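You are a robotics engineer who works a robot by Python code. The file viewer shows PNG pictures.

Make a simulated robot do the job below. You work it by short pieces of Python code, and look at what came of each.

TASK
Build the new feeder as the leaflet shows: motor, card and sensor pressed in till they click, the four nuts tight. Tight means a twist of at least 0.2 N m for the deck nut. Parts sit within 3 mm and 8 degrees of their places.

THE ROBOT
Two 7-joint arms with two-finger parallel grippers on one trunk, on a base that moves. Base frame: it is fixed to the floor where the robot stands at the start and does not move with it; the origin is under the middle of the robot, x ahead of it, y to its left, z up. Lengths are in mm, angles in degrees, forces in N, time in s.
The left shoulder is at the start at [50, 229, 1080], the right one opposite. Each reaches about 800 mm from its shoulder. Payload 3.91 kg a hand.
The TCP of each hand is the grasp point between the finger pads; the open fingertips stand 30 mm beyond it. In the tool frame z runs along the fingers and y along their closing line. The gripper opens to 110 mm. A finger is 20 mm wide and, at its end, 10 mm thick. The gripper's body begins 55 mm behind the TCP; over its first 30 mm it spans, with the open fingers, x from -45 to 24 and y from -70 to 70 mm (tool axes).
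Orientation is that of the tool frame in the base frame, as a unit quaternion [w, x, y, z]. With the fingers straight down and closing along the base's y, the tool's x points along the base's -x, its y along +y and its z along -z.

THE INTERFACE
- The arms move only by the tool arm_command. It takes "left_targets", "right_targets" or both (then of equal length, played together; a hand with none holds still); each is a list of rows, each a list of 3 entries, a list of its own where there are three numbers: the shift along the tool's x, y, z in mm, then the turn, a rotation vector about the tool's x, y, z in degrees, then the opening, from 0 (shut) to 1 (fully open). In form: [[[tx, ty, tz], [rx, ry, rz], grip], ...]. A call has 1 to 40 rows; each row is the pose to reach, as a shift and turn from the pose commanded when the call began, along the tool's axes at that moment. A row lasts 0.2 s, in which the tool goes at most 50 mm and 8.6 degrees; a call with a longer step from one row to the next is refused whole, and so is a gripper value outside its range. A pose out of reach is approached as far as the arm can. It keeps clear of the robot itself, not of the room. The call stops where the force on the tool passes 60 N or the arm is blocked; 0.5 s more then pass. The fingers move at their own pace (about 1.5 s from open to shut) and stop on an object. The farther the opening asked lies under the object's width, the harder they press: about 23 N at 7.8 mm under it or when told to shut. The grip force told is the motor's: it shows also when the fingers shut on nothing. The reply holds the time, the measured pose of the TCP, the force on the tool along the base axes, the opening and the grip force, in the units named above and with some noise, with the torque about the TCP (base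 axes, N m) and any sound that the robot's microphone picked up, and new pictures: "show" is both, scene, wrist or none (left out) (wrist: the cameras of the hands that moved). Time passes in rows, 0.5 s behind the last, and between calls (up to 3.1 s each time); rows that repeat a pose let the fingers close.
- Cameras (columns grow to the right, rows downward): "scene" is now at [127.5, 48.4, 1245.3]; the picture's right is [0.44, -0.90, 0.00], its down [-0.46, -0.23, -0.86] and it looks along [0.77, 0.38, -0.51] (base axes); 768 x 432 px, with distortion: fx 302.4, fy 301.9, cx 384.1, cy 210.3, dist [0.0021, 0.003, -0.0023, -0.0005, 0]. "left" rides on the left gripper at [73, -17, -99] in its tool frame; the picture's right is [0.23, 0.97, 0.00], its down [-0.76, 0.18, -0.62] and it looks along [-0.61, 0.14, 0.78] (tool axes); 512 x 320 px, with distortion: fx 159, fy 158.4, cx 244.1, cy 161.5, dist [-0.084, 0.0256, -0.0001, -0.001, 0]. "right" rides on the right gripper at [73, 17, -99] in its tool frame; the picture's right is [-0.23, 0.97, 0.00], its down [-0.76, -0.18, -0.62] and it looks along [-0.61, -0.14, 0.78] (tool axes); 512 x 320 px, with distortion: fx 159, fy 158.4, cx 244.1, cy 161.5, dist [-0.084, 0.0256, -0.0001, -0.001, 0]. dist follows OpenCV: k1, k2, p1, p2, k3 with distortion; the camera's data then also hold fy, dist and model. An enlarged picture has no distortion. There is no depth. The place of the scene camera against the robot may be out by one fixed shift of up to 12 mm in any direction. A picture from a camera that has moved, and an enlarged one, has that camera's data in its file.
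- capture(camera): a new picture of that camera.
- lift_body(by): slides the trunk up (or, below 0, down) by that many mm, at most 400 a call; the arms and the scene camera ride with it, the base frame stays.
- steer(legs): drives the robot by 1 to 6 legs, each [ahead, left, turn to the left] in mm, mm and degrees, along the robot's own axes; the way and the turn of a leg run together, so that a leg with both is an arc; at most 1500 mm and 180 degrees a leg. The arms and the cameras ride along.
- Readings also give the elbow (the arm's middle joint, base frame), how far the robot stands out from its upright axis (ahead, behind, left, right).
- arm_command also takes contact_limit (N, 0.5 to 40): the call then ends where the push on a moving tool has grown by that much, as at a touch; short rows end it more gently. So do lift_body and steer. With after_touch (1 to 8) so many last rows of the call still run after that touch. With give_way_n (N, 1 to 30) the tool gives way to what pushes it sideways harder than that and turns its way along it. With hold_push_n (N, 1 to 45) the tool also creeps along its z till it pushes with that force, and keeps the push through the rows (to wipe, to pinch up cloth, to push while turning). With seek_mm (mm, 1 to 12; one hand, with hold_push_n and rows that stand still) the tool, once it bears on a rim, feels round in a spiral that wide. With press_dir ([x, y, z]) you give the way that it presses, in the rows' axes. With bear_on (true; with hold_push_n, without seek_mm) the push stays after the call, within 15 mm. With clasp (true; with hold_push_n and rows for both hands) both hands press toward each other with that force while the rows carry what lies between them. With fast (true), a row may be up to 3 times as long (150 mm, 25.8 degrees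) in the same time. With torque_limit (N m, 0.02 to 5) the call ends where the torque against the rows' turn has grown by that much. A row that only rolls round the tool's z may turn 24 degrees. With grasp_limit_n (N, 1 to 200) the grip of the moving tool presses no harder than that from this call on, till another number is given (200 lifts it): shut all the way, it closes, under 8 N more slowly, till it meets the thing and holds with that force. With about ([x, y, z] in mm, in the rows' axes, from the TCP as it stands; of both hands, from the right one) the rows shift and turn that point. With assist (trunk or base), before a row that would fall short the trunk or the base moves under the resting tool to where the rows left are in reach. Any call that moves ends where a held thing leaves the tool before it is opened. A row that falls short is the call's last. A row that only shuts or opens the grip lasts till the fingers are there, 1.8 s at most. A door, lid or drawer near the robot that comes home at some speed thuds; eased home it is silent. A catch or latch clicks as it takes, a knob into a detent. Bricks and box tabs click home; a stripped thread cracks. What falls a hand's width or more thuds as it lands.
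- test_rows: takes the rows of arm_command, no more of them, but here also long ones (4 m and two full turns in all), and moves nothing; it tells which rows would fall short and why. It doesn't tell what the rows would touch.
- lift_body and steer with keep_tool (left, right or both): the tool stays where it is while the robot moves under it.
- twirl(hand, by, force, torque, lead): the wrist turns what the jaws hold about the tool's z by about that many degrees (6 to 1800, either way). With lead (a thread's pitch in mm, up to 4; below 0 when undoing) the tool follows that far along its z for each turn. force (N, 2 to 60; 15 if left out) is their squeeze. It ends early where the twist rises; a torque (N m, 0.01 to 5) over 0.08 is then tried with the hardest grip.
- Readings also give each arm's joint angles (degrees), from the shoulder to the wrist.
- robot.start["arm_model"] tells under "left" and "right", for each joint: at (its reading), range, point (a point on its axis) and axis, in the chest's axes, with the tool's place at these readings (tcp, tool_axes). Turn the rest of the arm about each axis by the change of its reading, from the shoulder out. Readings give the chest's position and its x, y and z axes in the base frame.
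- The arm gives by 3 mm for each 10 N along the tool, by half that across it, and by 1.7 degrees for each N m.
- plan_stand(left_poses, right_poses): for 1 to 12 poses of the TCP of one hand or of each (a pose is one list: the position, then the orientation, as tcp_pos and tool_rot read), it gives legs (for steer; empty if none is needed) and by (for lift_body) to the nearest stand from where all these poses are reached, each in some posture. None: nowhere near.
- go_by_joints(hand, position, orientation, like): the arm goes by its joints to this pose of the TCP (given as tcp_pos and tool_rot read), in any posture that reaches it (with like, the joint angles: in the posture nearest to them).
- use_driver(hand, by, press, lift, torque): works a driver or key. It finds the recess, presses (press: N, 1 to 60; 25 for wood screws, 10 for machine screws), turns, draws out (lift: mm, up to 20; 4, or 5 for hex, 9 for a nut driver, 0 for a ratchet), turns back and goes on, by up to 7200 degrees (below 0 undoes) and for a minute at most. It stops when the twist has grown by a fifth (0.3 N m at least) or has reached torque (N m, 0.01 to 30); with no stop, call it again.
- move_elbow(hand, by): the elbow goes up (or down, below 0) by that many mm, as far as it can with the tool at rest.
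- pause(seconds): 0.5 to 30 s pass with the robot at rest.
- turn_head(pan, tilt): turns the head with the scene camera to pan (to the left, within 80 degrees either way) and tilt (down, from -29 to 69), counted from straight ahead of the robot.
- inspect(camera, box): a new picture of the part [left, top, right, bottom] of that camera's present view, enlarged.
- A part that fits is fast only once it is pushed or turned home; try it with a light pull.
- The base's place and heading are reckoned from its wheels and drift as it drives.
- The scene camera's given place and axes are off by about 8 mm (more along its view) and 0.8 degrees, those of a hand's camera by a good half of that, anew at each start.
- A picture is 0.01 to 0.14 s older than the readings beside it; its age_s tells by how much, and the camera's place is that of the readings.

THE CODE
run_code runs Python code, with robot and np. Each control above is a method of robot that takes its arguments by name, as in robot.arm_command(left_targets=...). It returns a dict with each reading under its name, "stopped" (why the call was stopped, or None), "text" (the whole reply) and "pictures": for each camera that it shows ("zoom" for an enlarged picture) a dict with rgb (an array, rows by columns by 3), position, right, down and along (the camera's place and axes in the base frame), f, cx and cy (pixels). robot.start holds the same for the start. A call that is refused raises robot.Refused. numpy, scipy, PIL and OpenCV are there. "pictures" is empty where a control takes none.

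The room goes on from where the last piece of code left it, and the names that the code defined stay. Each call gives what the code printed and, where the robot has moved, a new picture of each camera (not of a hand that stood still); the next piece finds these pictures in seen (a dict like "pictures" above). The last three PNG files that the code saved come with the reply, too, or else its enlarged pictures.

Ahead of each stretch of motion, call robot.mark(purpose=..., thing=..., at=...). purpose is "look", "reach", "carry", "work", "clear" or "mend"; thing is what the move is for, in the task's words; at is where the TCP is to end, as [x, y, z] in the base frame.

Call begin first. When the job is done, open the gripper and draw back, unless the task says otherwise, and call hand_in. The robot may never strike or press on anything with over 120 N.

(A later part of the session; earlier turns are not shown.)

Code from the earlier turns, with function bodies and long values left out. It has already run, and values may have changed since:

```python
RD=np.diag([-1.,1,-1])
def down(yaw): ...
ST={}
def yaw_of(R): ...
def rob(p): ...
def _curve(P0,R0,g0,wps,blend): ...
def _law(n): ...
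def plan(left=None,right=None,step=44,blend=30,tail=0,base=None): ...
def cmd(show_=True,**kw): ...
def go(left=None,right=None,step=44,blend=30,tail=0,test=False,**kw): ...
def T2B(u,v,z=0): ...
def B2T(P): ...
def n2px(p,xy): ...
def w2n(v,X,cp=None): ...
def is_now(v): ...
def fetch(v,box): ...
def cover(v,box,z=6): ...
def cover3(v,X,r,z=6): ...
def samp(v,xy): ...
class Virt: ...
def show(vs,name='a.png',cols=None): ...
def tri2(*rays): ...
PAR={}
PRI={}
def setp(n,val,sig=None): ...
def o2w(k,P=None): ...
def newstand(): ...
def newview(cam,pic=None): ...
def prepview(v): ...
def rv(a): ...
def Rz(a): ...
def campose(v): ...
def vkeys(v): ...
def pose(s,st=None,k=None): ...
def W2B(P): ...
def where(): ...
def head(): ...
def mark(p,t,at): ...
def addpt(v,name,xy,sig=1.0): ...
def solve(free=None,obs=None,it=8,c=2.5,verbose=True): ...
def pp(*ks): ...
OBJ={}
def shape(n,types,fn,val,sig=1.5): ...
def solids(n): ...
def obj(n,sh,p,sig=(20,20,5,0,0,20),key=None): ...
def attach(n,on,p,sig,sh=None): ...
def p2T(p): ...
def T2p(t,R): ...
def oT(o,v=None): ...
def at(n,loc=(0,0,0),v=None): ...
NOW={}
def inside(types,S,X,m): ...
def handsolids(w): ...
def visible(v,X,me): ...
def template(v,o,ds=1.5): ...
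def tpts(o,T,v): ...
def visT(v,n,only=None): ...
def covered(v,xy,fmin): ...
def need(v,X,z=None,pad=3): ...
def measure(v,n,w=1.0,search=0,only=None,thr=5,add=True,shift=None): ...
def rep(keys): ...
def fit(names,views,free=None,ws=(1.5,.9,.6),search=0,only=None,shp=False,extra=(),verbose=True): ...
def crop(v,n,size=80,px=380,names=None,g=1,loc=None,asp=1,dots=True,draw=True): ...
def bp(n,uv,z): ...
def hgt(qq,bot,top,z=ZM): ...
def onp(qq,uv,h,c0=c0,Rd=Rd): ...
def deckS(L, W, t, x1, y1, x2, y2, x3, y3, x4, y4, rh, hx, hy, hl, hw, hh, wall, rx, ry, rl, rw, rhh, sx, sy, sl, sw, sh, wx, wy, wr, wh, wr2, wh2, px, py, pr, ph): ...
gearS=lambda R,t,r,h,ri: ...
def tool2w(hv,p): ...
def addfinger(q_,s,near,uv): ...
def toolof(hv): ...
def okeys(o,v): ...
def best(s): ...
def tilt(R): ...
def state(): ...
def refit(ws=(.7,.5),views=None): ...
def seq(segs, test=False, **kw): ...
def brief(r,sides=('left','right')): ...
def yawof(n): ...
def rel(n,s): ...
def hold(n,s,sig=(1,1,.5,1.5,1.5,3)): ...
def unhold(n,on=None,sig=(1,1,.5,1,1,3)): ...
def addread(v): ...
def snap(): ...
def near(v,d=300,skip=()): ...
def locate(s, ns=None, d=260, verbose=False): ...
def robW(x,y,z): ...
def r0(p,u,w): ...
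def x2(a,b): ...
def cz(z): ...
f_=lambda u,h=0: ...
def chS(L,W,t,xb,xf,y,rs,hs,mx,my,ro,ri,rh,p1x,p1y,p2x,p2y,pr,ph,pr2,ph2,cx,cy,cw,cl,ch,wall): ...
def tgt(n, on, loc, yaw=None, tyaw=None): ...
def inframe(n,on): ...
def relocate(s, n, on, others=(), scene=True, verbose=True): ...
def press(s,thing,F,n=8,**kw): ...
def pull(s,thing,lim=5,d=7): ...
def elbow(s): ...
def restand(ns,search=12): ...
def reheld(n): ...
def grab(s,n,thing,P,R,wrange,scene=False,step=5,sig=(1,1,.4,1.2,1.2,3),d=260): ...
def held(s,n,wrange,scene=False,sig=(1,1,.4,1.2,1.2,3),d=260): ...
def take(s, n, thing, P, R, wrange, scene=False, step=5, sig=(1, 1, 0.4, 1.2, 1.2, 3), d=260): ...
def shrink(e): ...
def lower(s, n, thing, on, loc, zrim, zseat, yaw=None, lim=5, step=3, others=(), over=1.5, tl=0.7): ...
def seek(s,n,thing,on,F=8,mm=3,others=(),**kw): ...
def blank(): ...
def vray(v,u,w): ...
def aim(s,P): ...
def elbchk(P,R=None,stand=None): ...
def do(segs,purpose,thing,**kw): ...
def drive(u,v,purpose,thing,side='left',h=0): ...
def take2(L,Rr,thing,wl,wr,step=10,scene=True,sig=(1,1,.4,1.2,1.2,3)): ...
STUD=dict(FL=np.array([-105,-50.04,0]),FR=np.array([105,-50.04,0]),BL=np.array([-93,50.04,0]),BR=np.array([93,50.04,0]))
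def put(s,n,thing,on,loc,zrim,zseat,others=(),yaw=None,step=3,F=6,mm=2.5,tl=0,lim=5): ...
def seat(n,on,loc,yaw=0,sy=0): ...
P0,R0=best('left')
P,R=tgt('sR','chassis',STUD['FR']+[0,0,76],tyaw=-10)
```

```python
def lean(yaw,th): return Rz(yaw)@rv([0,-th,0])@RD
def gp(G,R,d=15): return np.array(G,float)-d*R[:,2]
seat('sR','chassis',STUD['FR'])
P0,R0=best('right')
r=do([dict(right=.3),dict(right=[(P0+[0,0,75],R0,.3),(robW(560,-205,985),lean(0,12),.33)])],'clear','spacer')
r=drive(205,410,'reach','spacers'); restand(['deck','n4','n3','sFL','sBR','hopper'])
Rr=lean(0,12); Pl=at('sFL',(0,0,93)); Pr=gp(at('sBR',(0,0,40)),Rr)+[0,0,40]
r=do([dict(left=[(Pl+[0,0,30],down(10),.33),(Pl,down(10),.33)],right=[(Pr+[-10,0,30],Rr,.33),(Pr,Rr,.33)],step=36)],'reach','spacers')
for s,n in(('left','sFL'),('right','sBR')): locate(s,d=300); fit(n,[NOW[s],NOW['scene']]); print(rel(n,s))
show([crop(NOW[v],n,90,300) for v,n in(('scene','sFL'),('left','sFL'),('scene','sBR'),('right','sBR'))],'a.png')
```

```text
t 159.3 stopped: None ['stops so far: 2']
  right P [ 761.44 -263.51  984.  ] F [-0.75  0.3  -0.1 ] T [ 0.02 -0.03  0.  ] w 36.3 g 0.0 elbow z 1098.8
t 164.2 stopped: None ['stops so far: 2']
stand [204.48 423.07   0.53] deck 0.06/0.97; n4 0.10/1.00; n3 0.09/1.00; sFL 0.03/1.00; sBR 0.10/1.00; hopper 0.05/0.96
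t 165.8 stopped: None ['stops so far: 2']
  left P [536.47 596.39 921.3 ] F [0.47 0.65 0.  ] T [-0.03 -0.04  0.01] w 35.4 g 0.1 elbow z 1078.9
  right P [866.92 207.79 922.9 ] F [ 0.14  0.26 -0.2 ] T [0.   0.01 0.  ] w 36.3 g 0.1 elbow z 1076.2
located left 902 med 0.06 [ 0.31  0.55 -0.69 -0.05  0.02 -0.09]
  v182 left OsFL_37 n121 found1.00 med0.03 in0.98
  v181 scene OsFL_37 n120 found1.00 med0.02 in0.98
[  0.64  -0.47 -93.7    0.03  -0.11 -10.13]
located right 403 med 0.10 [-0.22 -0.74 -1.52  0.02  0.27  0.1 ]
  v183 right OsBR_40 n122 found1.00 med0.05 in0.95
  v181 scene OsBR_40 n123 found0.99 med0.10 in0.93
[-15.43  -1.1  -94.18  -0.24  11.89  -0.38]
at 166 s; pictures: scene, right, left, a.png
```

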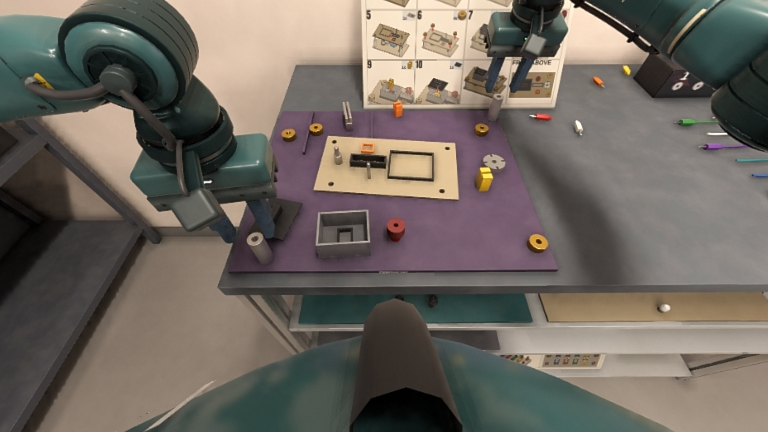

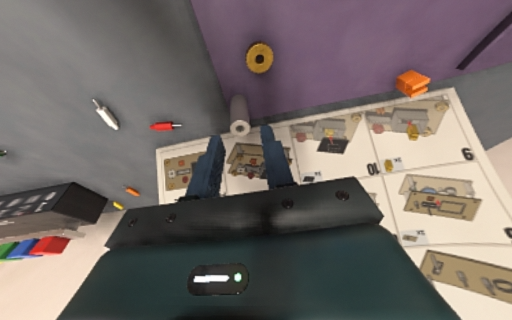

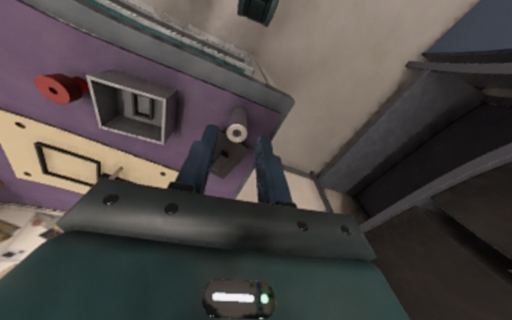

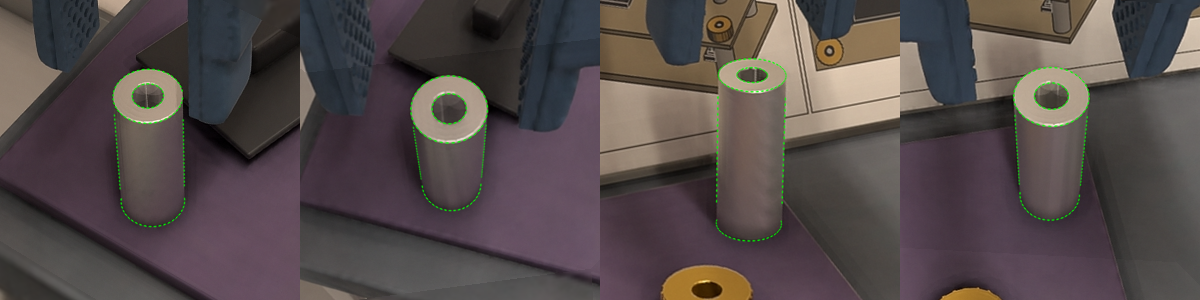

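```python
take2(('sFL',at('sFL',(0,0,55)),down(10)),('sBR',gp(at('sBR',(0,0,40)),Rr),Rr),'spacers',(17,21),(17,21))
Pl,Rl=best('left');Pr,Rr=best('right')
r=do([dict(left=[(Pl+[0,0,90],Rl,0),(robW(450,-140,985),down(10),0)],right=[(Pr+[-15,0,80],Rr,0),(robW(510,-430,985),Rr,0)],blend=40)],'carry','spacers')
r=drive(205,-98,'carry','spacers'); restand(['chassis'],search=20); print(elbow('right'))
P,R=tgt('sFL','chassis',STUD['BL']+[0,0,76],tyaw=10)
r=do([dict(left=[(P+[0,0,15],R,0),(P,R,0)],step=20,blend=10)],'carry','spacer')
reheld('sFL'); relocate('left','sFL','chassis',others=['motor','blue','sB'])
show([crop(NOW[v],'sFL',110,300,names=['sFL','chassis']) for v in('scene','left')],'a.png')
```

```text
t 168.4 stopped: None ['stops so far: 2']
  left P [539.32 596.14 883.7 ] F [ 0.36  0.03 -0.2 ] T [-0.01 -0.02  0.01] w 18.2 g 22.6 elbow z 1062.3
  right P [866.82 207.62 879.2 ] F [-0.06 -0.31  0.3 ] T [ 0.01 -0.02  0.04] w 18.0 g 23.1 elbow z 1058.4
located left 586 med 0.07 [ 0.9   0.85 -1.45 -0.01  0.03 -0.06]
  v185 left OsFL_286 n68 found0.99 med0.05 in0.96
  v184 scene OsFL_286 n60 found1.00 med0.05 in0.95
sFL in hand [ -0.23   0.22 -55.3   -0.19  -0.07  -9.72]
located right 278 med 0.12 [-0.31 -0.42 -1.18 -0.06  0.15 -0.11]
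  v186 right OsBR_287 n64 found0.98 med0.11 in0.98
  v184 scene OsBR_287 n54 found0.98 med0.15 in0.85
sBR in hand [ -5.31  -0.27 -54.29  -0.2   11.56   1.07]
t 171.2 stopped: None ['stops so far: 2']
  left P [653.91 287.95 982.9 ] F [-0.87 -0.55 -0.4 ] T [-0.01 -0.03 -0.03] w 18.2 g 22.9 elbow z 1133.7
  right P [717.49  -4.88 981.7 ] F [-0.62  0.11  0.1 ] T [-0.01 -0.    0.02] w 18.0 g 23.0 elbow z 1087.5
t 176.2 stopped: None ['stops so far: 2']
stand [ 205.4  -107.32   -0.02] chassis 0.08/0.98
[ 397.72 -618.36 1091.1 ]
t 177.0 stopped: None ['stops so far: 2']
  left P [ 656.18 -244.45  958.3 ] F [ 0.42 -0.69 -0.8 ] T [ 0.03 -0.01 -0.01] w 18.2 g 23.1 elbow z 1117.5
  v194 left Ochassis_97 n363 found0.98 med0.12 in0.80
  v194 left Omotor_116 n129 found0.93 med0.19 in0.68
  v194 left Oblue_173 n75 found0.95 med0.07 in0.89
  v194 left OsB_261 n104 found0.94 med0.16 in0.66
  v193 scene Ochassis_97 n553 found0.98 med0.07 in0.88
  v194 left OsFL_298 n68 found0.97 med0.07 in0.97
  v193 scene OsFL_298 n69 found1.00 med0.11 in0.87
sFL in hand [ -0.12   0.32 -55.66  -0.1    0.09  -9.72] on chassis [-92.83  49.99  74.88  -0.3   -0.06  87.12]
at 177 s; pictures: scene, right, left, a.png
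```

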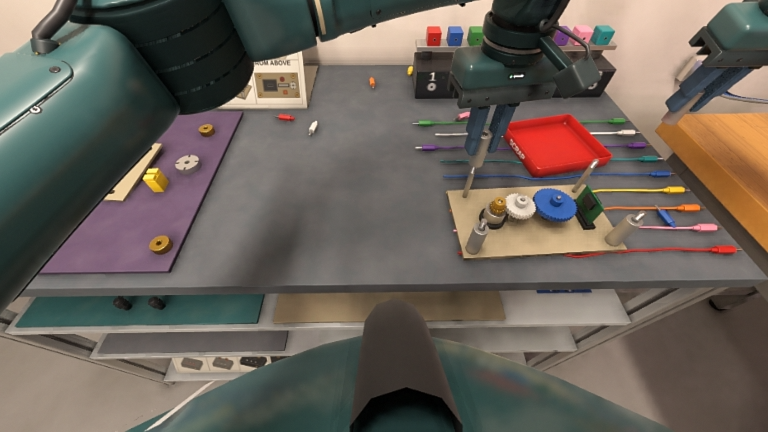

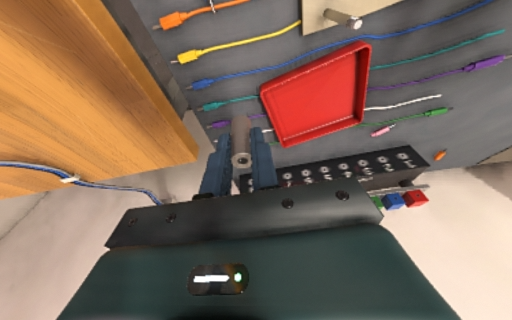

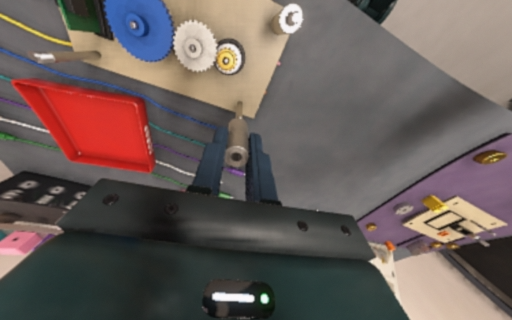

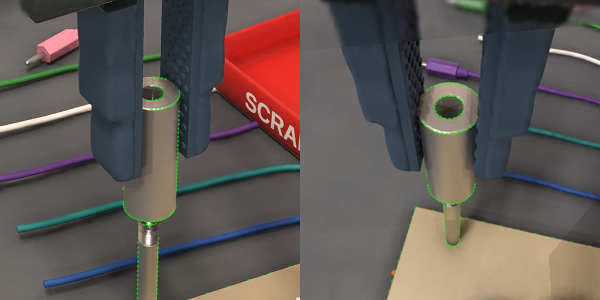

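```python
def putsp(s,n,k,others):
    c=put(s,n,'spacer','chassis',STUD[k],68.5,0,others=others,step=5,lim=6)
    if 50<c[2]<60: c=lower(s,n,'spacer','chassis',STUD[k],55.5,0,tl=0,others=others,step=5,lim=6)
    assert c[2]<1.8,c
    seat(n,'chassis',STUD[k])
putsp('left','sFL','BL',['motor','blue'])
P0,R0=best('left'); P,R=tgt('sBR','chassis',STUD['BR']+[0,0,76],tyaw=0); print(elbchk(P,R))
r=do([dict(left=.3),dict(left=[(P0+[0,0,75],R0,.3),([680,60,980],down(80),.3)],right=[(P+[0,0,20],R,0),(P,R,0)])],'carry','spacer')
reheld('sBR'); relocate('right','sBR','chassis',others=['card','blue'],verbose=False)
putsp('right','sBR','BR',['card','blue']); print(elbow('right'))
show([crop(NOW[v],'sBR',100,300,names=['sBR','chassis']) for v in('scene','right')],'a.png')
```

```text
t 178.9 stopped: stopped in row 7 (left hand): the force on the tool changed by as much as was asked; the commanded pose now lies on the row's line, as far along as the tool got ['stops so far: 2', "stopped in row 7 (left hand): the force on the tool changed by as much as was asked; the commanded pose now lies on the row's line, as far along as the tool got"]
  left P [ 655.5  -243.83  941.2 ] F [ 0.57 -0.2  -0.5 ] T [-0.01 -0.03 -0.01] w 18.2 g 23.2 elbow z 1109.6
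sFL in hand [ -0.11   0.35 -55.67  -0.07   0.1   -9.72] on chassis [-93.53  49.58  56.68  -0.27  -0.03  87.18]
t 181.9 stopped: None ['stops so far: 2']
  left P [ 656.69 -244.97  884.7 ] F [-0.29  0.5   2.9 ] T [-0.02 -0.01 -0.01] w 18.2 g 23.6 elbow z 1080.4
sFL in hand [ -0.05   0.35 -55.66  -0.07  -0.    -9.72] on chassis [-93.55  50.3    0.19  -0.26   0.06  87.16]
(array([ 380.34, -612.4 , 1112.63]), np.float64(42.73303726936271))
t 185.4 stopped: None ['stops so far: 2']
  left P [681.04  58.77 980.4 ] F [ 0.96 -0.53 -0.4 ] T [-0.02 -0.01 -0.02] w 33.0 g 0.0 elbow z 1122.2
  right P [ 661.8  -429.75  959.  ] F [-0.49  0.15 -0.6 ] T [-0.02 -0.01  0.03] w 18.0 g 22.7 elbow z 1079.0
sBR in hand [ -5.99   0.04 -53.6   -0.02  11.79   1.07] on chassis [92.93 48.69 76.   -0.31  0.04 87.48]
t 187.3 stopped: stopped in row 7 (right hand): the force on the tool changed by as much as was asked; the commanded pose now lies on the row's line, as far along as the tool got ['stops so far: 2', "stopped in row 7 (right hand): the force on the tool changed by as much as was asked; the commanded pose now lies on the row's line, as far along as the tool got"]
  right P [ 662.15 -429.14  940.6 ] F [-0.27 -3.39  0.4 ] T [-0.12  0.01 -0.04] w 18.0 g 22.8 elbow z 1073.8
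sBR in hand [ -6.04   0.04 -53.6    0.01  11.91   1.07] on chassis [92.33 49.94 56.97 -0.3  -0.42 87.27]
t 188.4 stopped: stopped in row 3 (right hand): the force on the tool changed by as much as was asked; the commanded pose now lies on the row's line, as far along as the tool got ['stops so far: 2', "stopped in row 3 (right hand): the force on the tool changed by as much as was asked; the commanded pose now lies on the row's line, as far along as the tool got"]
  right P [ 662.31 -429.47  941.3 ] F [-1.16 -1.07  0.5 ] T [-0.02  0.05 -0.02] w 18.0 g 23.4 elbow z 1072.9
sBR in hand [ -6.05   0.04 -53.62   0.    11.94   1.07] on chassis [92.41 50.67 56.98 -0.31 -0.2  87.75]
Traceback (most recent call last):
  File "code73", line 11, in <module>
    putsp('right','sBR','BR',['card','blue']); print(elbow('right'))
    ~~~~~^^^^^^^^^^^^^^^^^^^^^^^^^^^^^^^^^^^^
  File "code73", line 5, in putsp
    assert c[2]<1.8,c
           ^^^^^^^^
AssertionError: [92.41 50.67 56.98 -0.31 -0.2  87.75]
at 188 s; pictures: scene, right, left, 1118_zoom.png, 1119_zoom.png, 1120_zoom.png
```

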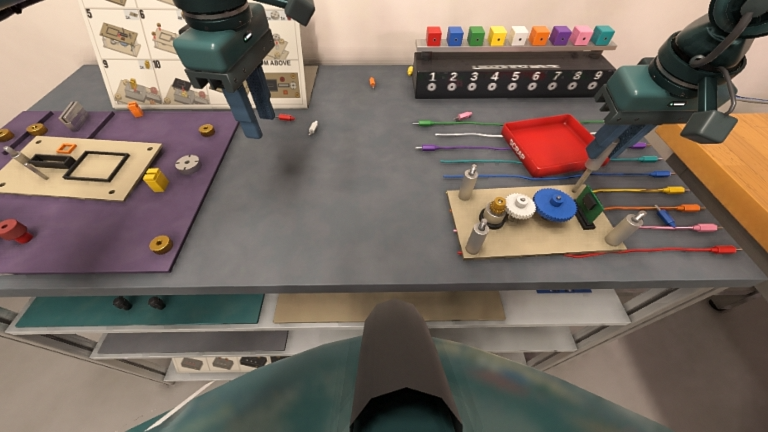

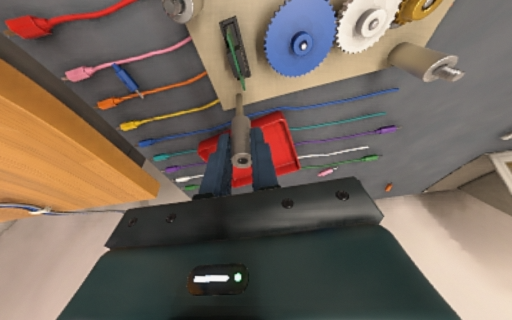

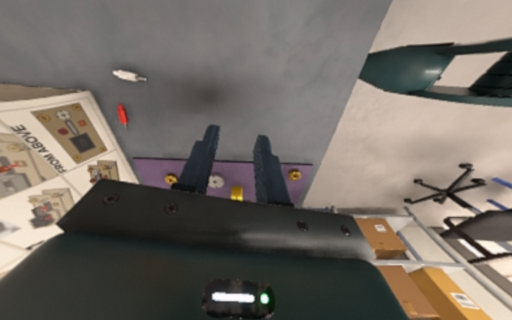

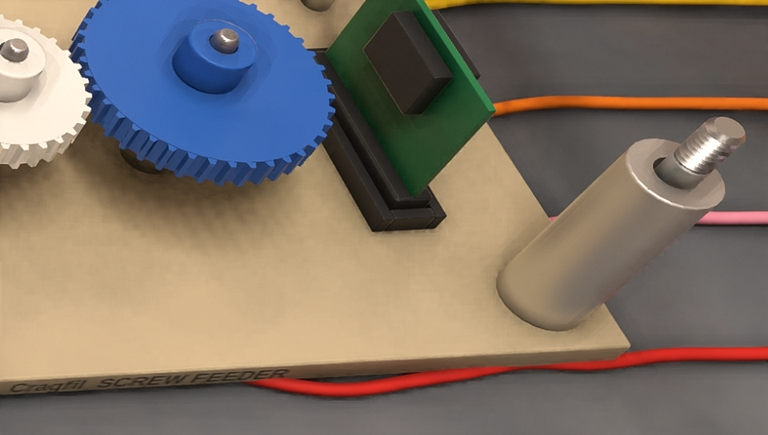

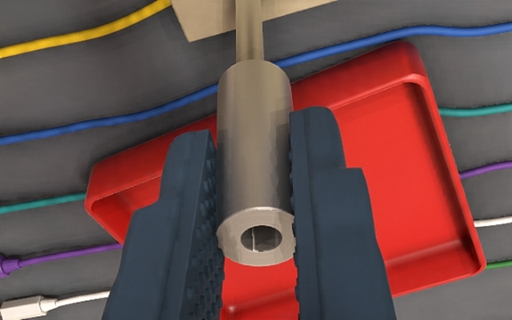

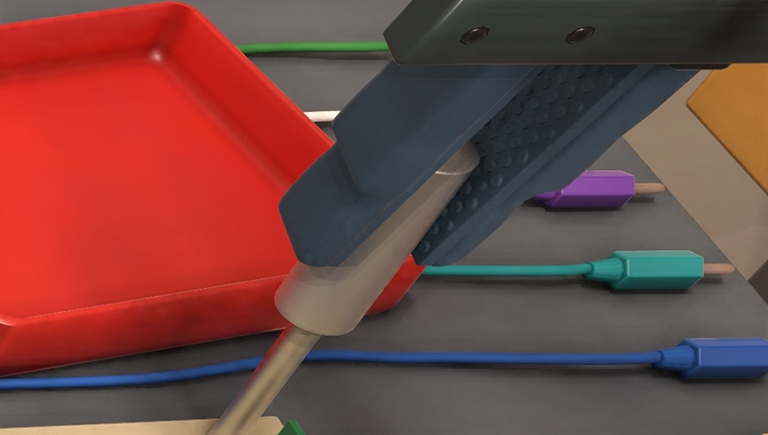

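```python
def dn(s): return [round(float(a),4) for a in best(s)[1].T@[0,0,-1.]]
c=seek('right','sBR','spacer','chassis',F=7,mm=1.5,others=['card','blue'],press_dir=dn('right')); print(elbow('right'))
show([crop(NOW[v],'sBR',100,300,names=['sBR','chassis']) for v in('scene','right')],'a.png')
```

```text
t 201.5 stopped: stopped in row 3 (right hand): it sank and bears again, or is held from two sides; the commanded pose is now the measured one ['the right tool went since the first touch: [0.2, -0.7, -57.1]', 'stops so far: 2', 'stopped in row 3 (right hand): it sank and bears again, or is held from two sides; the commanded pose is now the measured one']
  right P [ 663.21 -430.1   882.7 ] F [ 0.24  0.44 -0.5 ] T [ 0.02  0.01 -0.01] w 18.0 g 22.9 elbow z 1054.4
sBR in hand [ -6.11   0.03 -53.61   0.01  12.08   1.07] on chassis [92.84 51.18  0.06  0.66  0.17 88.87]
[ 387.04 -620.29 1054.4 ]
at 202 s; pictures: scene, right, a.png
```

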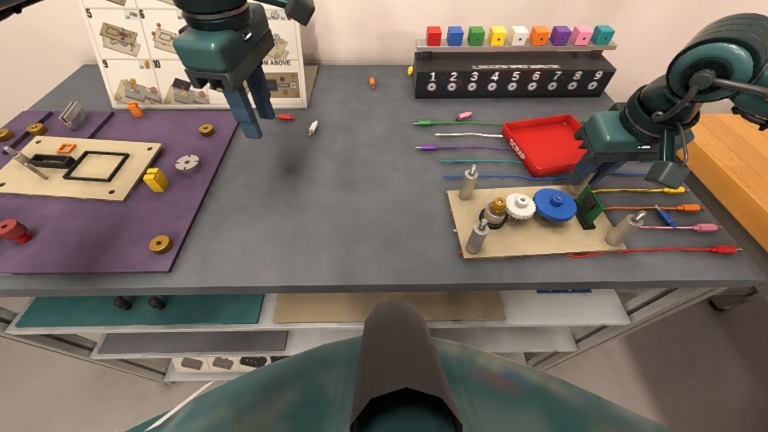

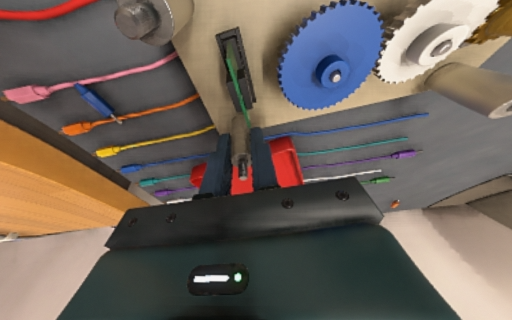

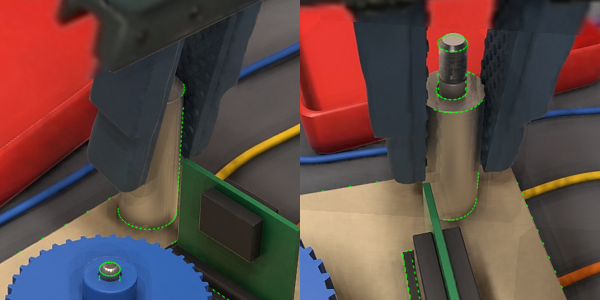

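```python
seat('sBR','chassis',STUD['BR'])
P0,R0=best('right'); td,Rd=oT(OBJ['deck']); Rg=Rd@Rz(180)@RD; Ph=at('deck',(14,-.5,78)); print(Ph,tilt(Rg))
r=do([dict(right=.3),dict(right=[(P0+[0,0,75],R0,.3),(robW(573,-372,1010),down(-10),.3)])],'clear','spacer')
r=do([dict(left=[([700,250,970],down(172),.26),(Ph+[0,0,25],Rg,.24),(Ph,Rg,.24)],step=46)],'reach','deck')
fit(['sB','sR','sFL','sBR'],[NOW['scene']],extra=['V%d'%NOW['scene']['id']],verbose=False); print([inframe(n,'chassis')[:3] for n in['sB','sR','sFL','sBR']])
locate('left',verbose=True); print(rel('deck','left'),ST['left_joint angles'])
show([crop(NOW[v],'deck',130,450,loc=(20,0,10)) for v in('scene','left')],'a.png')
```

```text
[714.39 438.06 914.94] [ -0.38  -4.68 -94.71]
t 203.8 stopped: None ['stops so far: 2']
  right P [ 780.71 -479.15 1011.3 ] F [ 0.97  0.72 -0.6 ] T [-0.   -0.01  0.03] w 33.2 g 0.1 elbow z 1108.5
26 rows: left hand would fall short: row 24, 25, 26 (row 24: joint 7 at its end (1 is at the shoulder); short by 6.0 mm and 106.0 degrees; another posture of the arm reaches the last pose; with assist the robot looks for a place from which the rows are in reach)
Traceback (most recent call last):
  File "code75", line 5, in <module>
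    r=do([dict(left=[([700,250,970],down(172),.26),(Ph+[0,0,25],Rg,.24),(Ph,Rg,.24)],step=46)],'reach','deck')
AssertionError
at 204 s; pictures: scene, right
```

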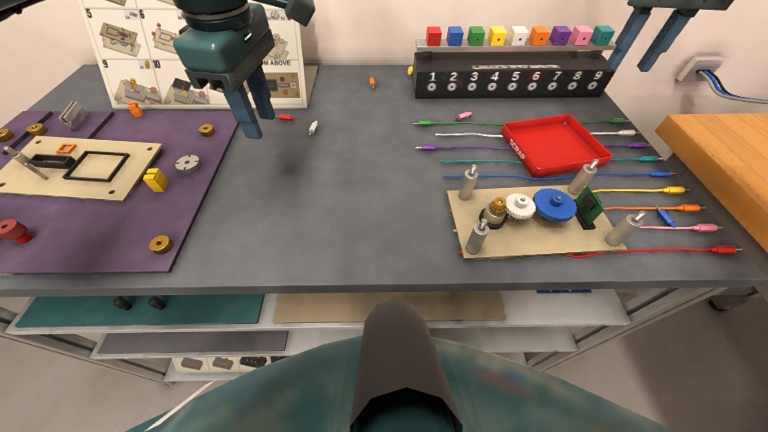

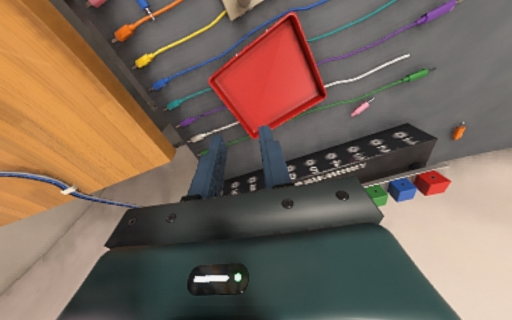

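```python
src=open('lib6.py').read()
src=src.replace("    GR.update(g0); o={s+'_targets':rows[s] for s in sides}","""    for s in sides:
        prev=np.zeros(3)
        for row in rows[s]:
            a=np.array(row[1]); n=np.linalg.norm(a)
            if n>90 and np.linalg.norm(a*(1-360/n)-prev)<np.linalg.norm(a-prev): a=a*(1-360/n)
            row[1]=np.round(a,3).tolist(); prev=a
    GR.update(g0); o={s+'_targets':rows[s] for s in sides}""")
open('lib6.py','w').write(src); exec(src); exec(open('lib11.py').read())
r=do([dict(left=[([700,250,970],down(172),.26),(Ph+[0,0,25],Rg,.24),(Ph,Rg,.24)],step=46)],'reach','deck')
fit(['sB','sR','sFL','sBR'],[NOW['scene']],extra=['V%d'%NOW['scene']['id']],verbose=False); print([inframe(n,'chassis')[:3] for n in['sB','sR','sFL','sBR']])
locate('left',verbose=True); print(rel('deck','left'),ST['left_joint angles'])
show([crop(NOW[v],'deck',130,450,loc=(20,0,10)) for v in('scene','left')],'a.png')
```

```text
Traceback (most recent call last):
  File "code76", line 11, in <module>
    r=do([dict(left=[([700,250,970],down(172),.26),(Ph+[0,0,25],Rg,.24),(Ph,Rg,.24)],step=46)],'reach','deck')
Refused: row 24 steps farther than a row can; nothing moved
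at 204 s; pictures: scene
```

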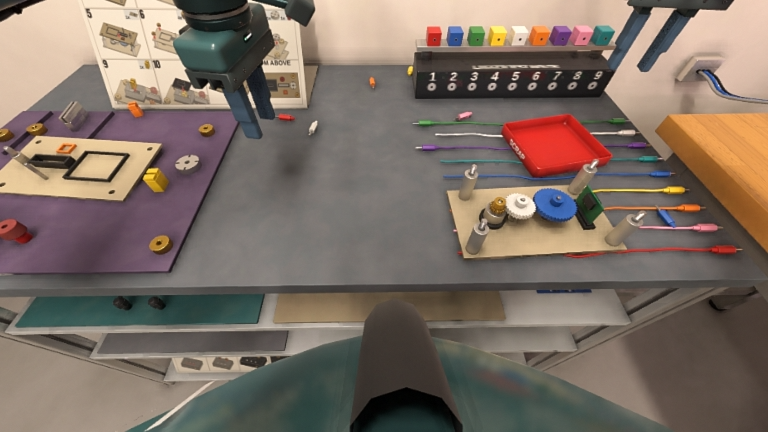

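```python
r=do([dict(left=[([700,250,970],down(170),.26),(Ph+[0,0,18],Rz(-18)@Rg,.24)],step=45)],'reach','deck')
locate('left'); 
r=do([dict(left=[(Ph,Rg,.24),(at('deck',(14,-.5,50)),Rg,.24)],step=30,blend=15)],'reach','deck')
fit(['sB','sR','sFL','sBR'],[NOW['scene']],extra=['V%d'%NOW['scene']['id']],verbose=False); print([inframe(n,'chassis')[:3] for n in['sB','sR','sFL','sBR']])
locate('left',verbose=True); print(rel('deck','left'),ST['left_joint angles'])
show([crop(NOW[v],'deck',130,450,loc=(20,0,10)) for v in('scene','left')],'a.png')
```

```text
t 208.7 stopped: None ['stops so far: 2']
  left P [713.21 439.23 933.8 ] F [ 0.24 -0.59 -1.1 ] T [-0.01 -0.03 -0.01] w 26.9 g 0.0 elbow z 1095.2
located left 1510 med 0.10 [ 1.11 -0.81 -0.36 -0.06 -0.09 -0.05]
t 210.5 stopped: None ['stops so far: 2']
  left P [720.08 434.93 887.1 ] F [0.06 0.31 0.  ] T [-0.   -0.02 -0.03] w 26.9 g 0.0 elbow z 1079.0
[array([-104.82,  -50.14,   -0.24]), array([104.33, -49.72,  -0.32]), array([-93.74,  50.26,   0.19]), array([92.31, 50.5 ,  0.04])]
  v221 left Odeck_31 n739 found1.00 med0.11 in0.81
  v221 left Ored_55 n148 found1.00 med0.09 in0.93
  v221 left Osensor_59 n116 found0.67 med0.24 in0.75
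  v221 left Orail_61 n294 found0.98 med0.07 in0.76
  v221 left Ohopper_65 n170 found0.97 med0.11 in0.88
located left 1467 med 0.11 [ 1.04 -0.17 -1.33  0.06 -0.2  -0.21]
[  11.5    -1.44  -48.9    -0.01   -0.09 -179.72] [90.5, 64.8, -91.5, 59.8, -88.5, 84.5, 79.9]
at 211 s; pictures: scene, left, a.png
```

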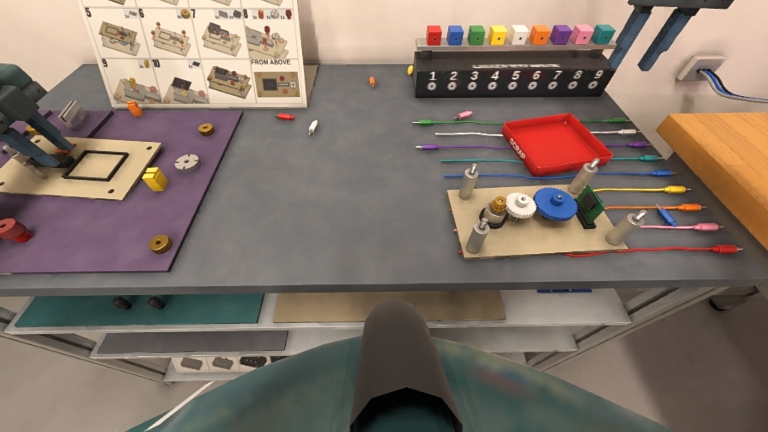

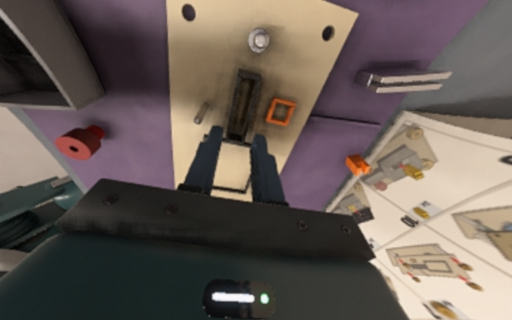

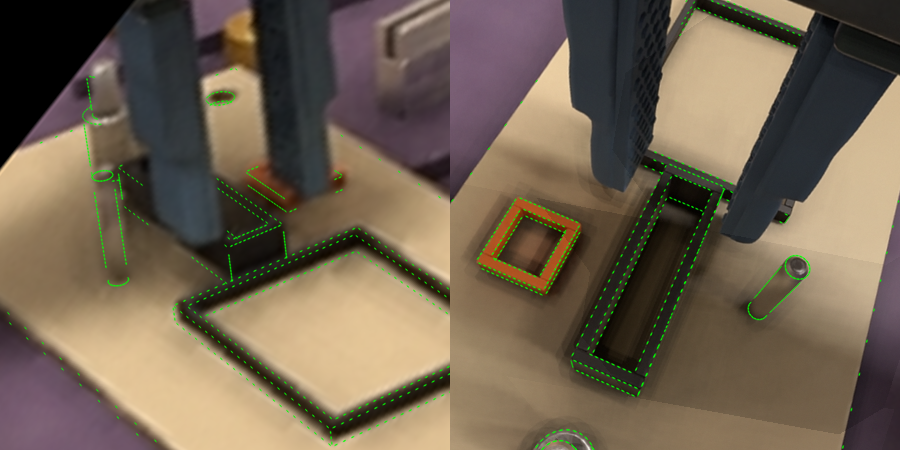

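```python
fit('deck',[NOW['left']],shp=True,ws=(.7,.5),extra=['V%d'%NOW['left']['id']]); print(PAR['Ddeck'])
P=at('deck',(14,-.5,32.3)); Pc=best('left')[0]
r=do([dict(left=[(P,Rg,None)],step=5)],'reach','deck',contact_limit=10); assert r['stopped'] is None
locate('left',['deck','rail','hopper','red']); print(rel('deck','left'))
r=do([dict(left=0,n=2)],'reach','deck'); held('left','deck',(15,20),sig=(1.5,1.5,1,1,1,1))
```

```text
v221 left Odeck_31 n729 found0.99 med0.09 in0.88
[ 239.64  129.62    3.5    92.98   49.83  -92.88   49.89 -104.82  -49.92  104.88  -50.01    4.58  -39.82   -0.28   78.62   62.5     5.61    2.84   35.14
   -0.28   62.52   18.6    13.64   40.11  -36.19   22.6    20.59    4.58   87.98   -0.15    6.92   19.96    3.94   34.66   30.1    31.73    2.94   34.72]
t 212.0 stopped: None ['stops so far: 2']
  left P [719.88 437.   869.7 ] F [ 0.79 -0.43 -0.2 ] T [0.01 0.03 0.  ] w 26.9 g 0.1 elbow z 1074.1
located left 1147 med 0.09 [-0.59 -0.28 -0.57  0.13 -0.05 -0.23]
[ 13.91   0.29 -32.55  -0.04  -0.18 179.78]
t 212.8 stopped: None ['stops so far: 2']
  left P [719.88 437.   869.7 ] F [-0.82 -0.24 -0.4 ] T [ 0.02 -0.03 -0.02] w 18.9 g 23.2 elbow z 1074.1
located left 603 med 0.09 [-1.02 -0.41 -0.49  0.08  0.01 -0.2 ]
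  v227 left Odeck_335 n616 found0.99 med0.09 in0.88
deck in hand [ 13.92   0.13 -32.73  -0.    -0.17 179.77]
at 213 s; pictures: scene, left, 1218_zoom.png, 1219_zoom.png, 1220_zoom.png
```

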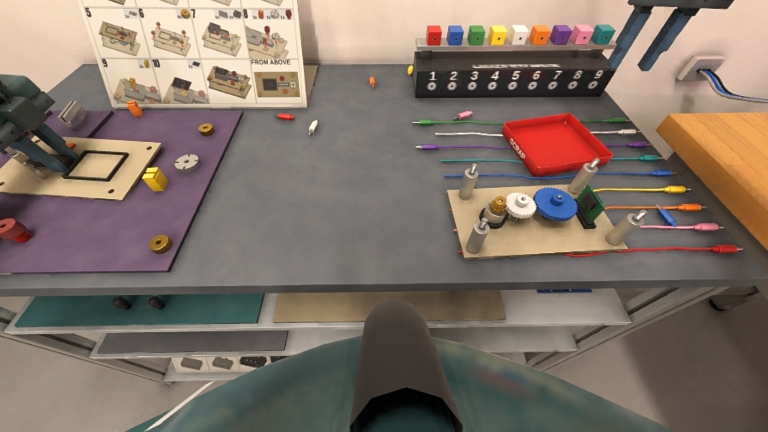

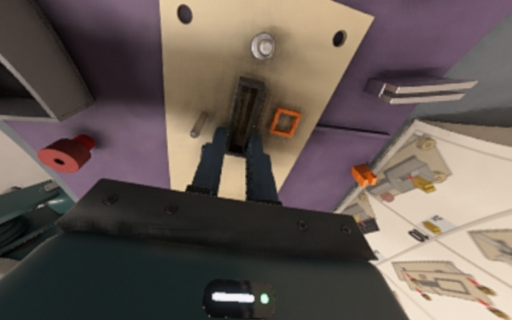

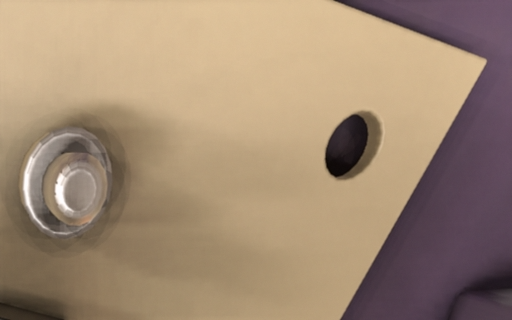

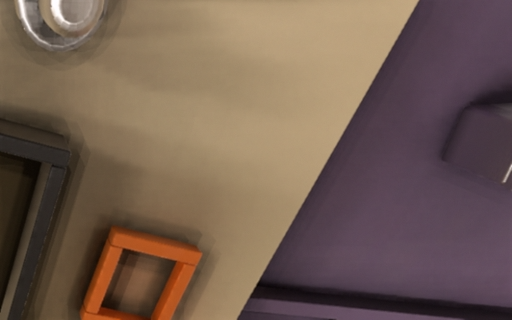

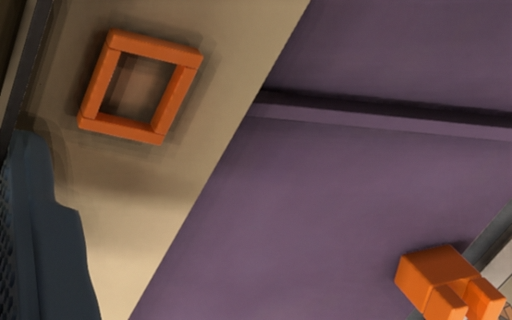

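```python
P0,R0=best('left')
r=do([dict(left=[(P0+[-2,0,55],down(265),0)],step=18)],'carry','deck')
reheld('deck'); PRI[OBJ['deck']['key']][1][:]=[1,1,1,3,3,1]; fit('deck',[NOW['left']],search=2); print(PAR[OBJ['deck']['key']]); blank()
```

```text
t 214.5 stopped: None ['stops so far: 2']
  left P [717.36 438.23 924.8 ] F [ 0.61 -0.34 -4.7 ] T [0.05 0.03 0.01] w 18.9 g 23.3 elbow z 1093.7
  v230 left Odeck_339 n617 found0.99 med0.09 in0.86
[ 13.93   0.15 -32.66  -0.02  -0.24 179.82]
at 214 s; pictures: scene, left, a.png
```

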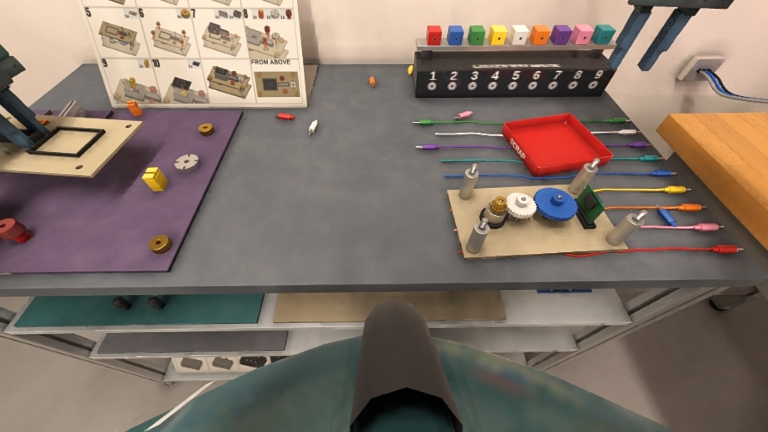

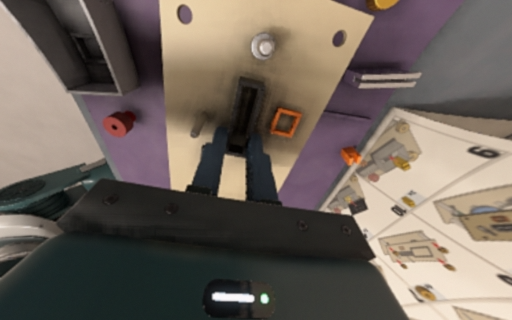

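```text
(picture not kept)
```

```python
P0,R0=best('left')
r=do([dict(left=[([690,330,965],down(235),0),([650,60,965],down(160),0),(robW(407,-140,965),down(93.4),0)],step=38,blend=40)],'carry','deck')
r=drive(205,-212,'carry','deck'); restand(['chassis','sB','sR']); print(elbow('right'))
reheld('deck'); PRI[OBJ['deck']['key']][1][:]=[1,1,1,2,2,1]; fit('deck',[NOW['left']],search=2); print(PAR[OBJ['deck']['key']])
fit('deck',[NOW['scene']],free=['V%d'%NOW['left']['id']],search=3); print(inframe('deck','chassis'))
P,R=tgt('deck','chassis',[0,0,78],yaw=0)
r=do([dict(left=[(P+[0,0,12],R,0),(P,R,0)],step=14,blend=8)],'carry','deck')
def locdeck():
    sv,hv=NOW['scene'],NOW['left']
    fit(['chassis','sB','sR'],[sv],free=['V%d'%sv['id']],search=2,ws=(.8,.5)); fit('deck',[hv],ws=(.8,.5))
    fit('deck',[sv],free=['V%d'%hv['id']],search=3,ws=(1,.6)); fit(['chassis','sR','sBR'],[hv],free=['V%d'%hv['id']],ws=(1,.6)); print(inframe('deck','chassis'),PAR[OBJ['deck']['key']])
locdeck()
show([crop(NOW['scene'],'deck',280,900,asp=.62,names=['deck','chassis'],loc=(0,0,0)),crop(NOW['left'],'deck',200,560,names=['deck','chassis'],loc=(70,0,0))],'a.png')
```

```text
t 220.6 stopped: None ['stops so far: 2']
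  left P [ 614.1 -247.8  967.4] F [-0.18  0.1  -4.9 ] T [-0.05 -0.01 -0.01] w 18.9 g 22.6 elbow z 1122.8
t 222.3 stopped: None ['stops so far: 2']
stand [ 202.71 -215.71    0.32] chassis 0.17/0.99; sB 0.06/0.95; sR 0.06/1.00
[ 498.2  -633.84 1110.6 ]
  v236 left Odeck_347 n619 found0.99 med0.09 in0.90
[ 13.97   0.18 -32.69   0.2   -0.25 179.95]
  v235 scene Odeck_347 n769 found0.96 med0.08 in0.88
[ -4.26   2.1  106.36  -0.32  -0.08   0.3 ]
t 223.5 stopped: None ['stops so far: 2']
  left P [ 612.57 -354.97  939.8 ] F [-0.74  0.52 -4.4 ] T [-0.03 -0.01  0.02] w 18.9 g 23.6 elbow z 1111.8
  v238 scene Ochassis_97 n181 found0.95 med0.18 in0.71
  v238 scene OsB_261 n94 found0.99 med0.06 in0.99
  v238 scene OsR_272 n88 found0.99 med0.06 in0.97
  v239 left Odeck_347 n609 found0.98 med0.09 in0.90
  v238 scene Odeck_347 n707 found0.97 med0.08 in0.85
[ 0.22  0.1  78.4   0.27 -0.16 -0.19] [ 13.97   0.18 -32.68   0.15  -0.23 179.95]
at 224 s; pictures: scene, right, left, a.png
```

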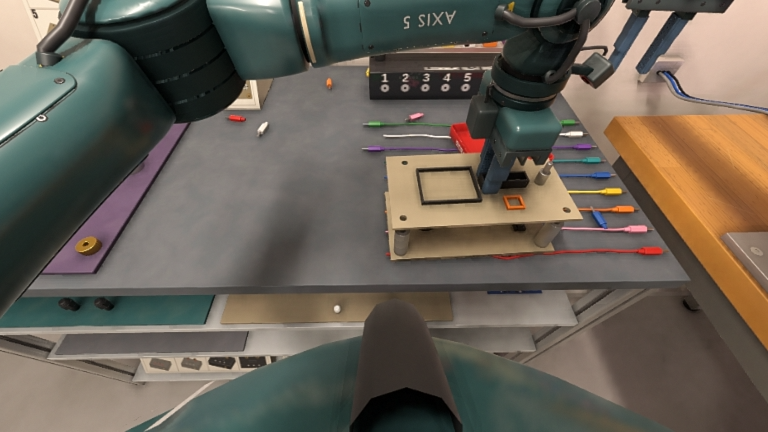

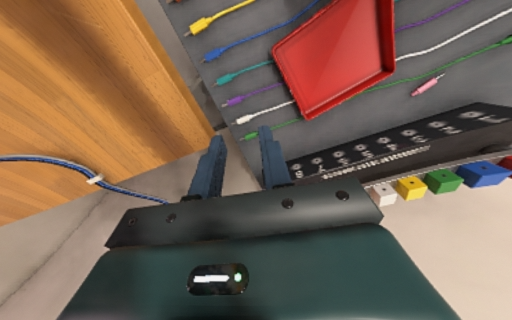

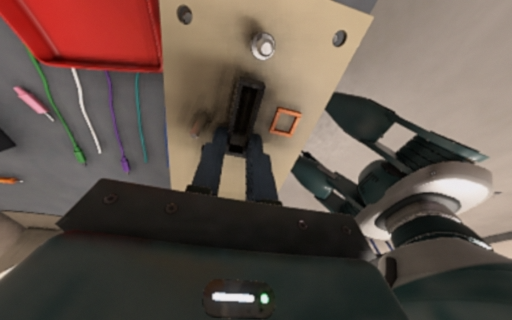

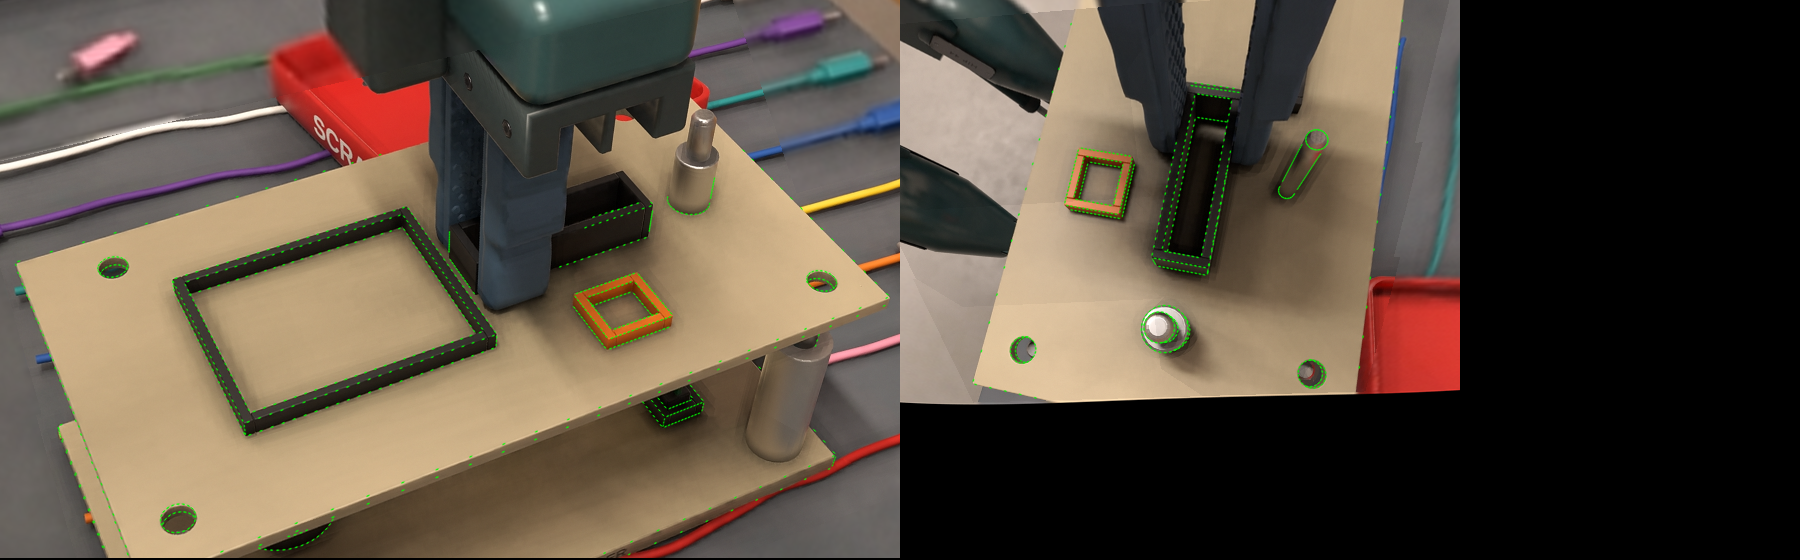

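```python
def lowdeck(z1,z2,lim=7,k=1.0):
    cur=inframe('deck','chassis'); t,R=oT(OBJ['chassis']); h,H=p2T(PAR[OBJ['deck']['key']])
    xy=cur[:2]+shrink(-cur[:2])*k; Q=R@p2T([0,0,0,*(cur[3:5]*.5),cur[5]*.25])[1]@H.T; f=lambda z:(t+R@np.r_[xy,z]-Q@h,Q@RD,None)
    r=do([{'left':[f(z1),f(z2)],'step':2.5,'blend':0}],'carry','deck',contact_limit=lim); locdeck()
lowdeck(74,53.5)
show([crop(NOW['scene'],'deck',280,800,asp=.62,names=['deck','chassis'],loc=(0,0,0)),crop(NOW['left'],'deck',150,500,names=['deck','chassis'],loc=(80,0,0))],'a.png')
```

```text
t 226.1 stopped: stopped in row 10 (left hand): the force on the tool changed by as much as was asked; the commanded pose now lies on the row's line, as far along as the tool got ['stops so far: 2', "stopped in row 10 (left hand): the force on the tool changed by as much as was asked; the commanded pose now lies on the row's line, as far along as the tool got"]
  left P [ 613.01 -353.61  923.2 ] F [-0.12  0.41 -2.6 ] T [-0.01 -0.02 -0.05] w 18.9 g 22.7 elbow z 1101.4
  v241 scene Ochassis_97 n180 found0.97 med0.14 in0.73
  v241 scene OsB_261 n53 found1.00 med0.04 in1.00
  v241 scene OsR_272 n51 found1.00 med0.06 in0.96
  v242 left Odeck_347 n576 found0.98 med0.09 in0.90
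  v241 scene Odeck_347 n640 found0.98 med0.07 in0.90
  v242 left Ochassis_97 n40 found1.00 med0.16 in0.60
[ 0.5   0.89 62.46 -0.03  0.07  0.04] [ 13.98   0.18 -32.67   0.15  -0.23 179.95]
at 226 s; pictures: scene, left, a.png
```

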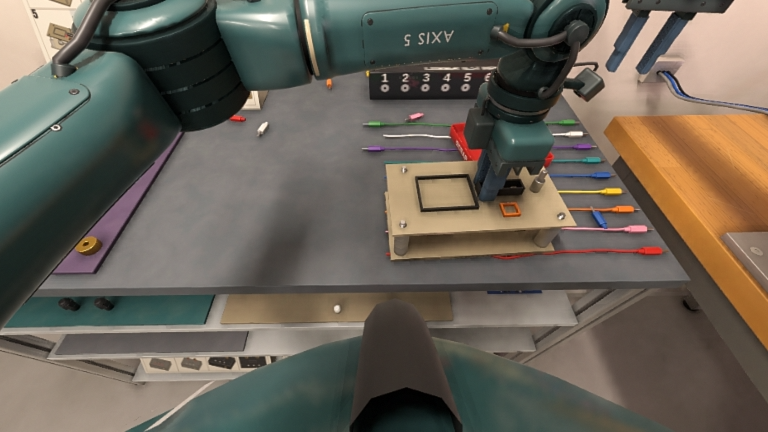

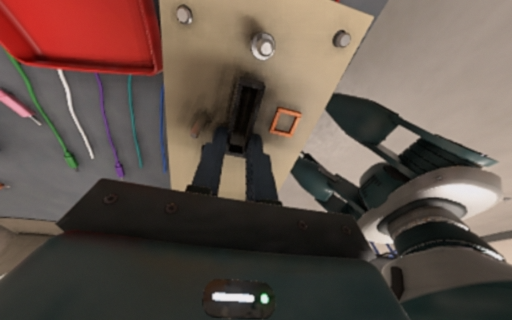

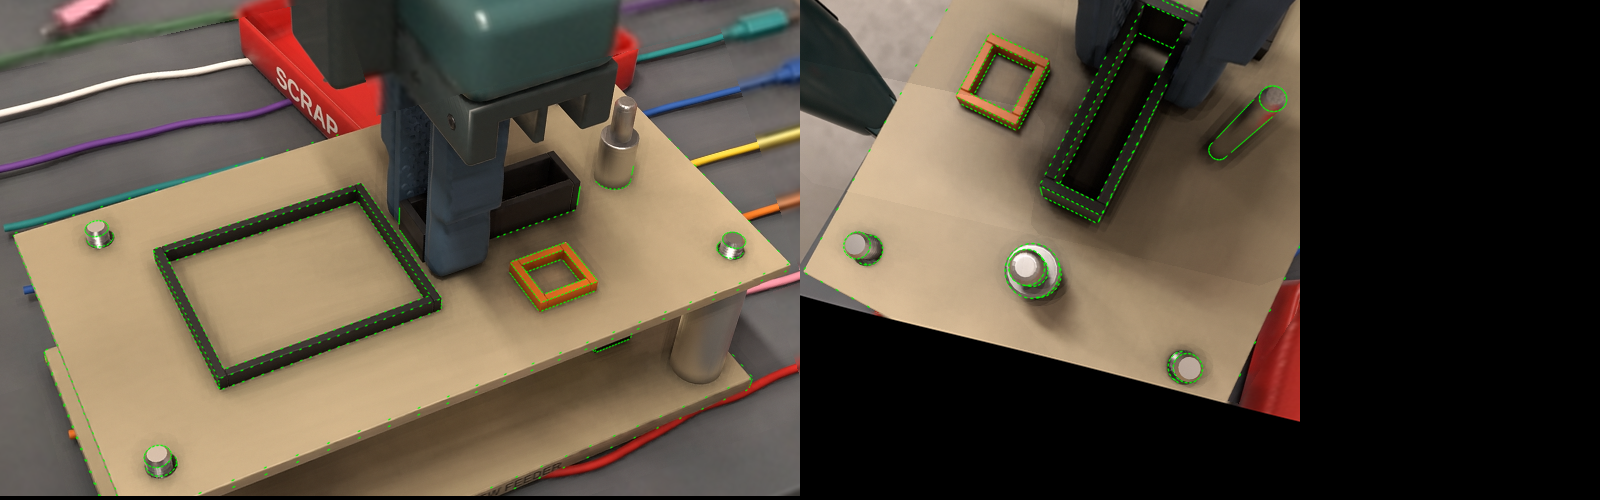

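```python
r=press('left','deck',8,n=3,seek_mm=1.5); locdeck()
show([crop(NOW['scene'],'deck',280,800,asp=.62,draw=False,loc=(0,0,0))],'a.png')
```

```text
t 229.2 stopped: stopped in row 3 (left hand): it sank and bears again, or is held from two sides; the commanded pose is now the measured one ['the left tool went since the first touch: [-0.7, 0.6, -5.0]', 'stops so far: 2', 'stopped in row 3 (left hand): it sank and bears again, or is held from two sides; the commanded pose is now the measured one']
  left P [ 611.96 -353.23  919.2 ] F [-0.24  0.59 -3.7 ] T [-0.06 -0.08  0.01] w 18.9 g 23.3 elbow z 1099.6
  v244 scene Ochassis_97 n179 found0.98 med0.15 in0.70
  v244 scene OsB_261 n47 found1.00 med0.04 in1.00
  v244 scene OsR_272 n46 found1.00 med0.06 in1.00
  v245 left Odeck_347 n571 found0.97 med0.09 in0.91
  v244 scene Odeck_347 n640 found0.99 med0.06 in0.90
  v245 left Ochassis_97 n43 found0.98 med0.15 in0.79
[-0.53  0.18 57.64  0.01  0.14  0.23] [ 13.98   0.19 -32.67   0.16  -0.25 179.96]
at 229 s; pictures: scene, left, a.png
```

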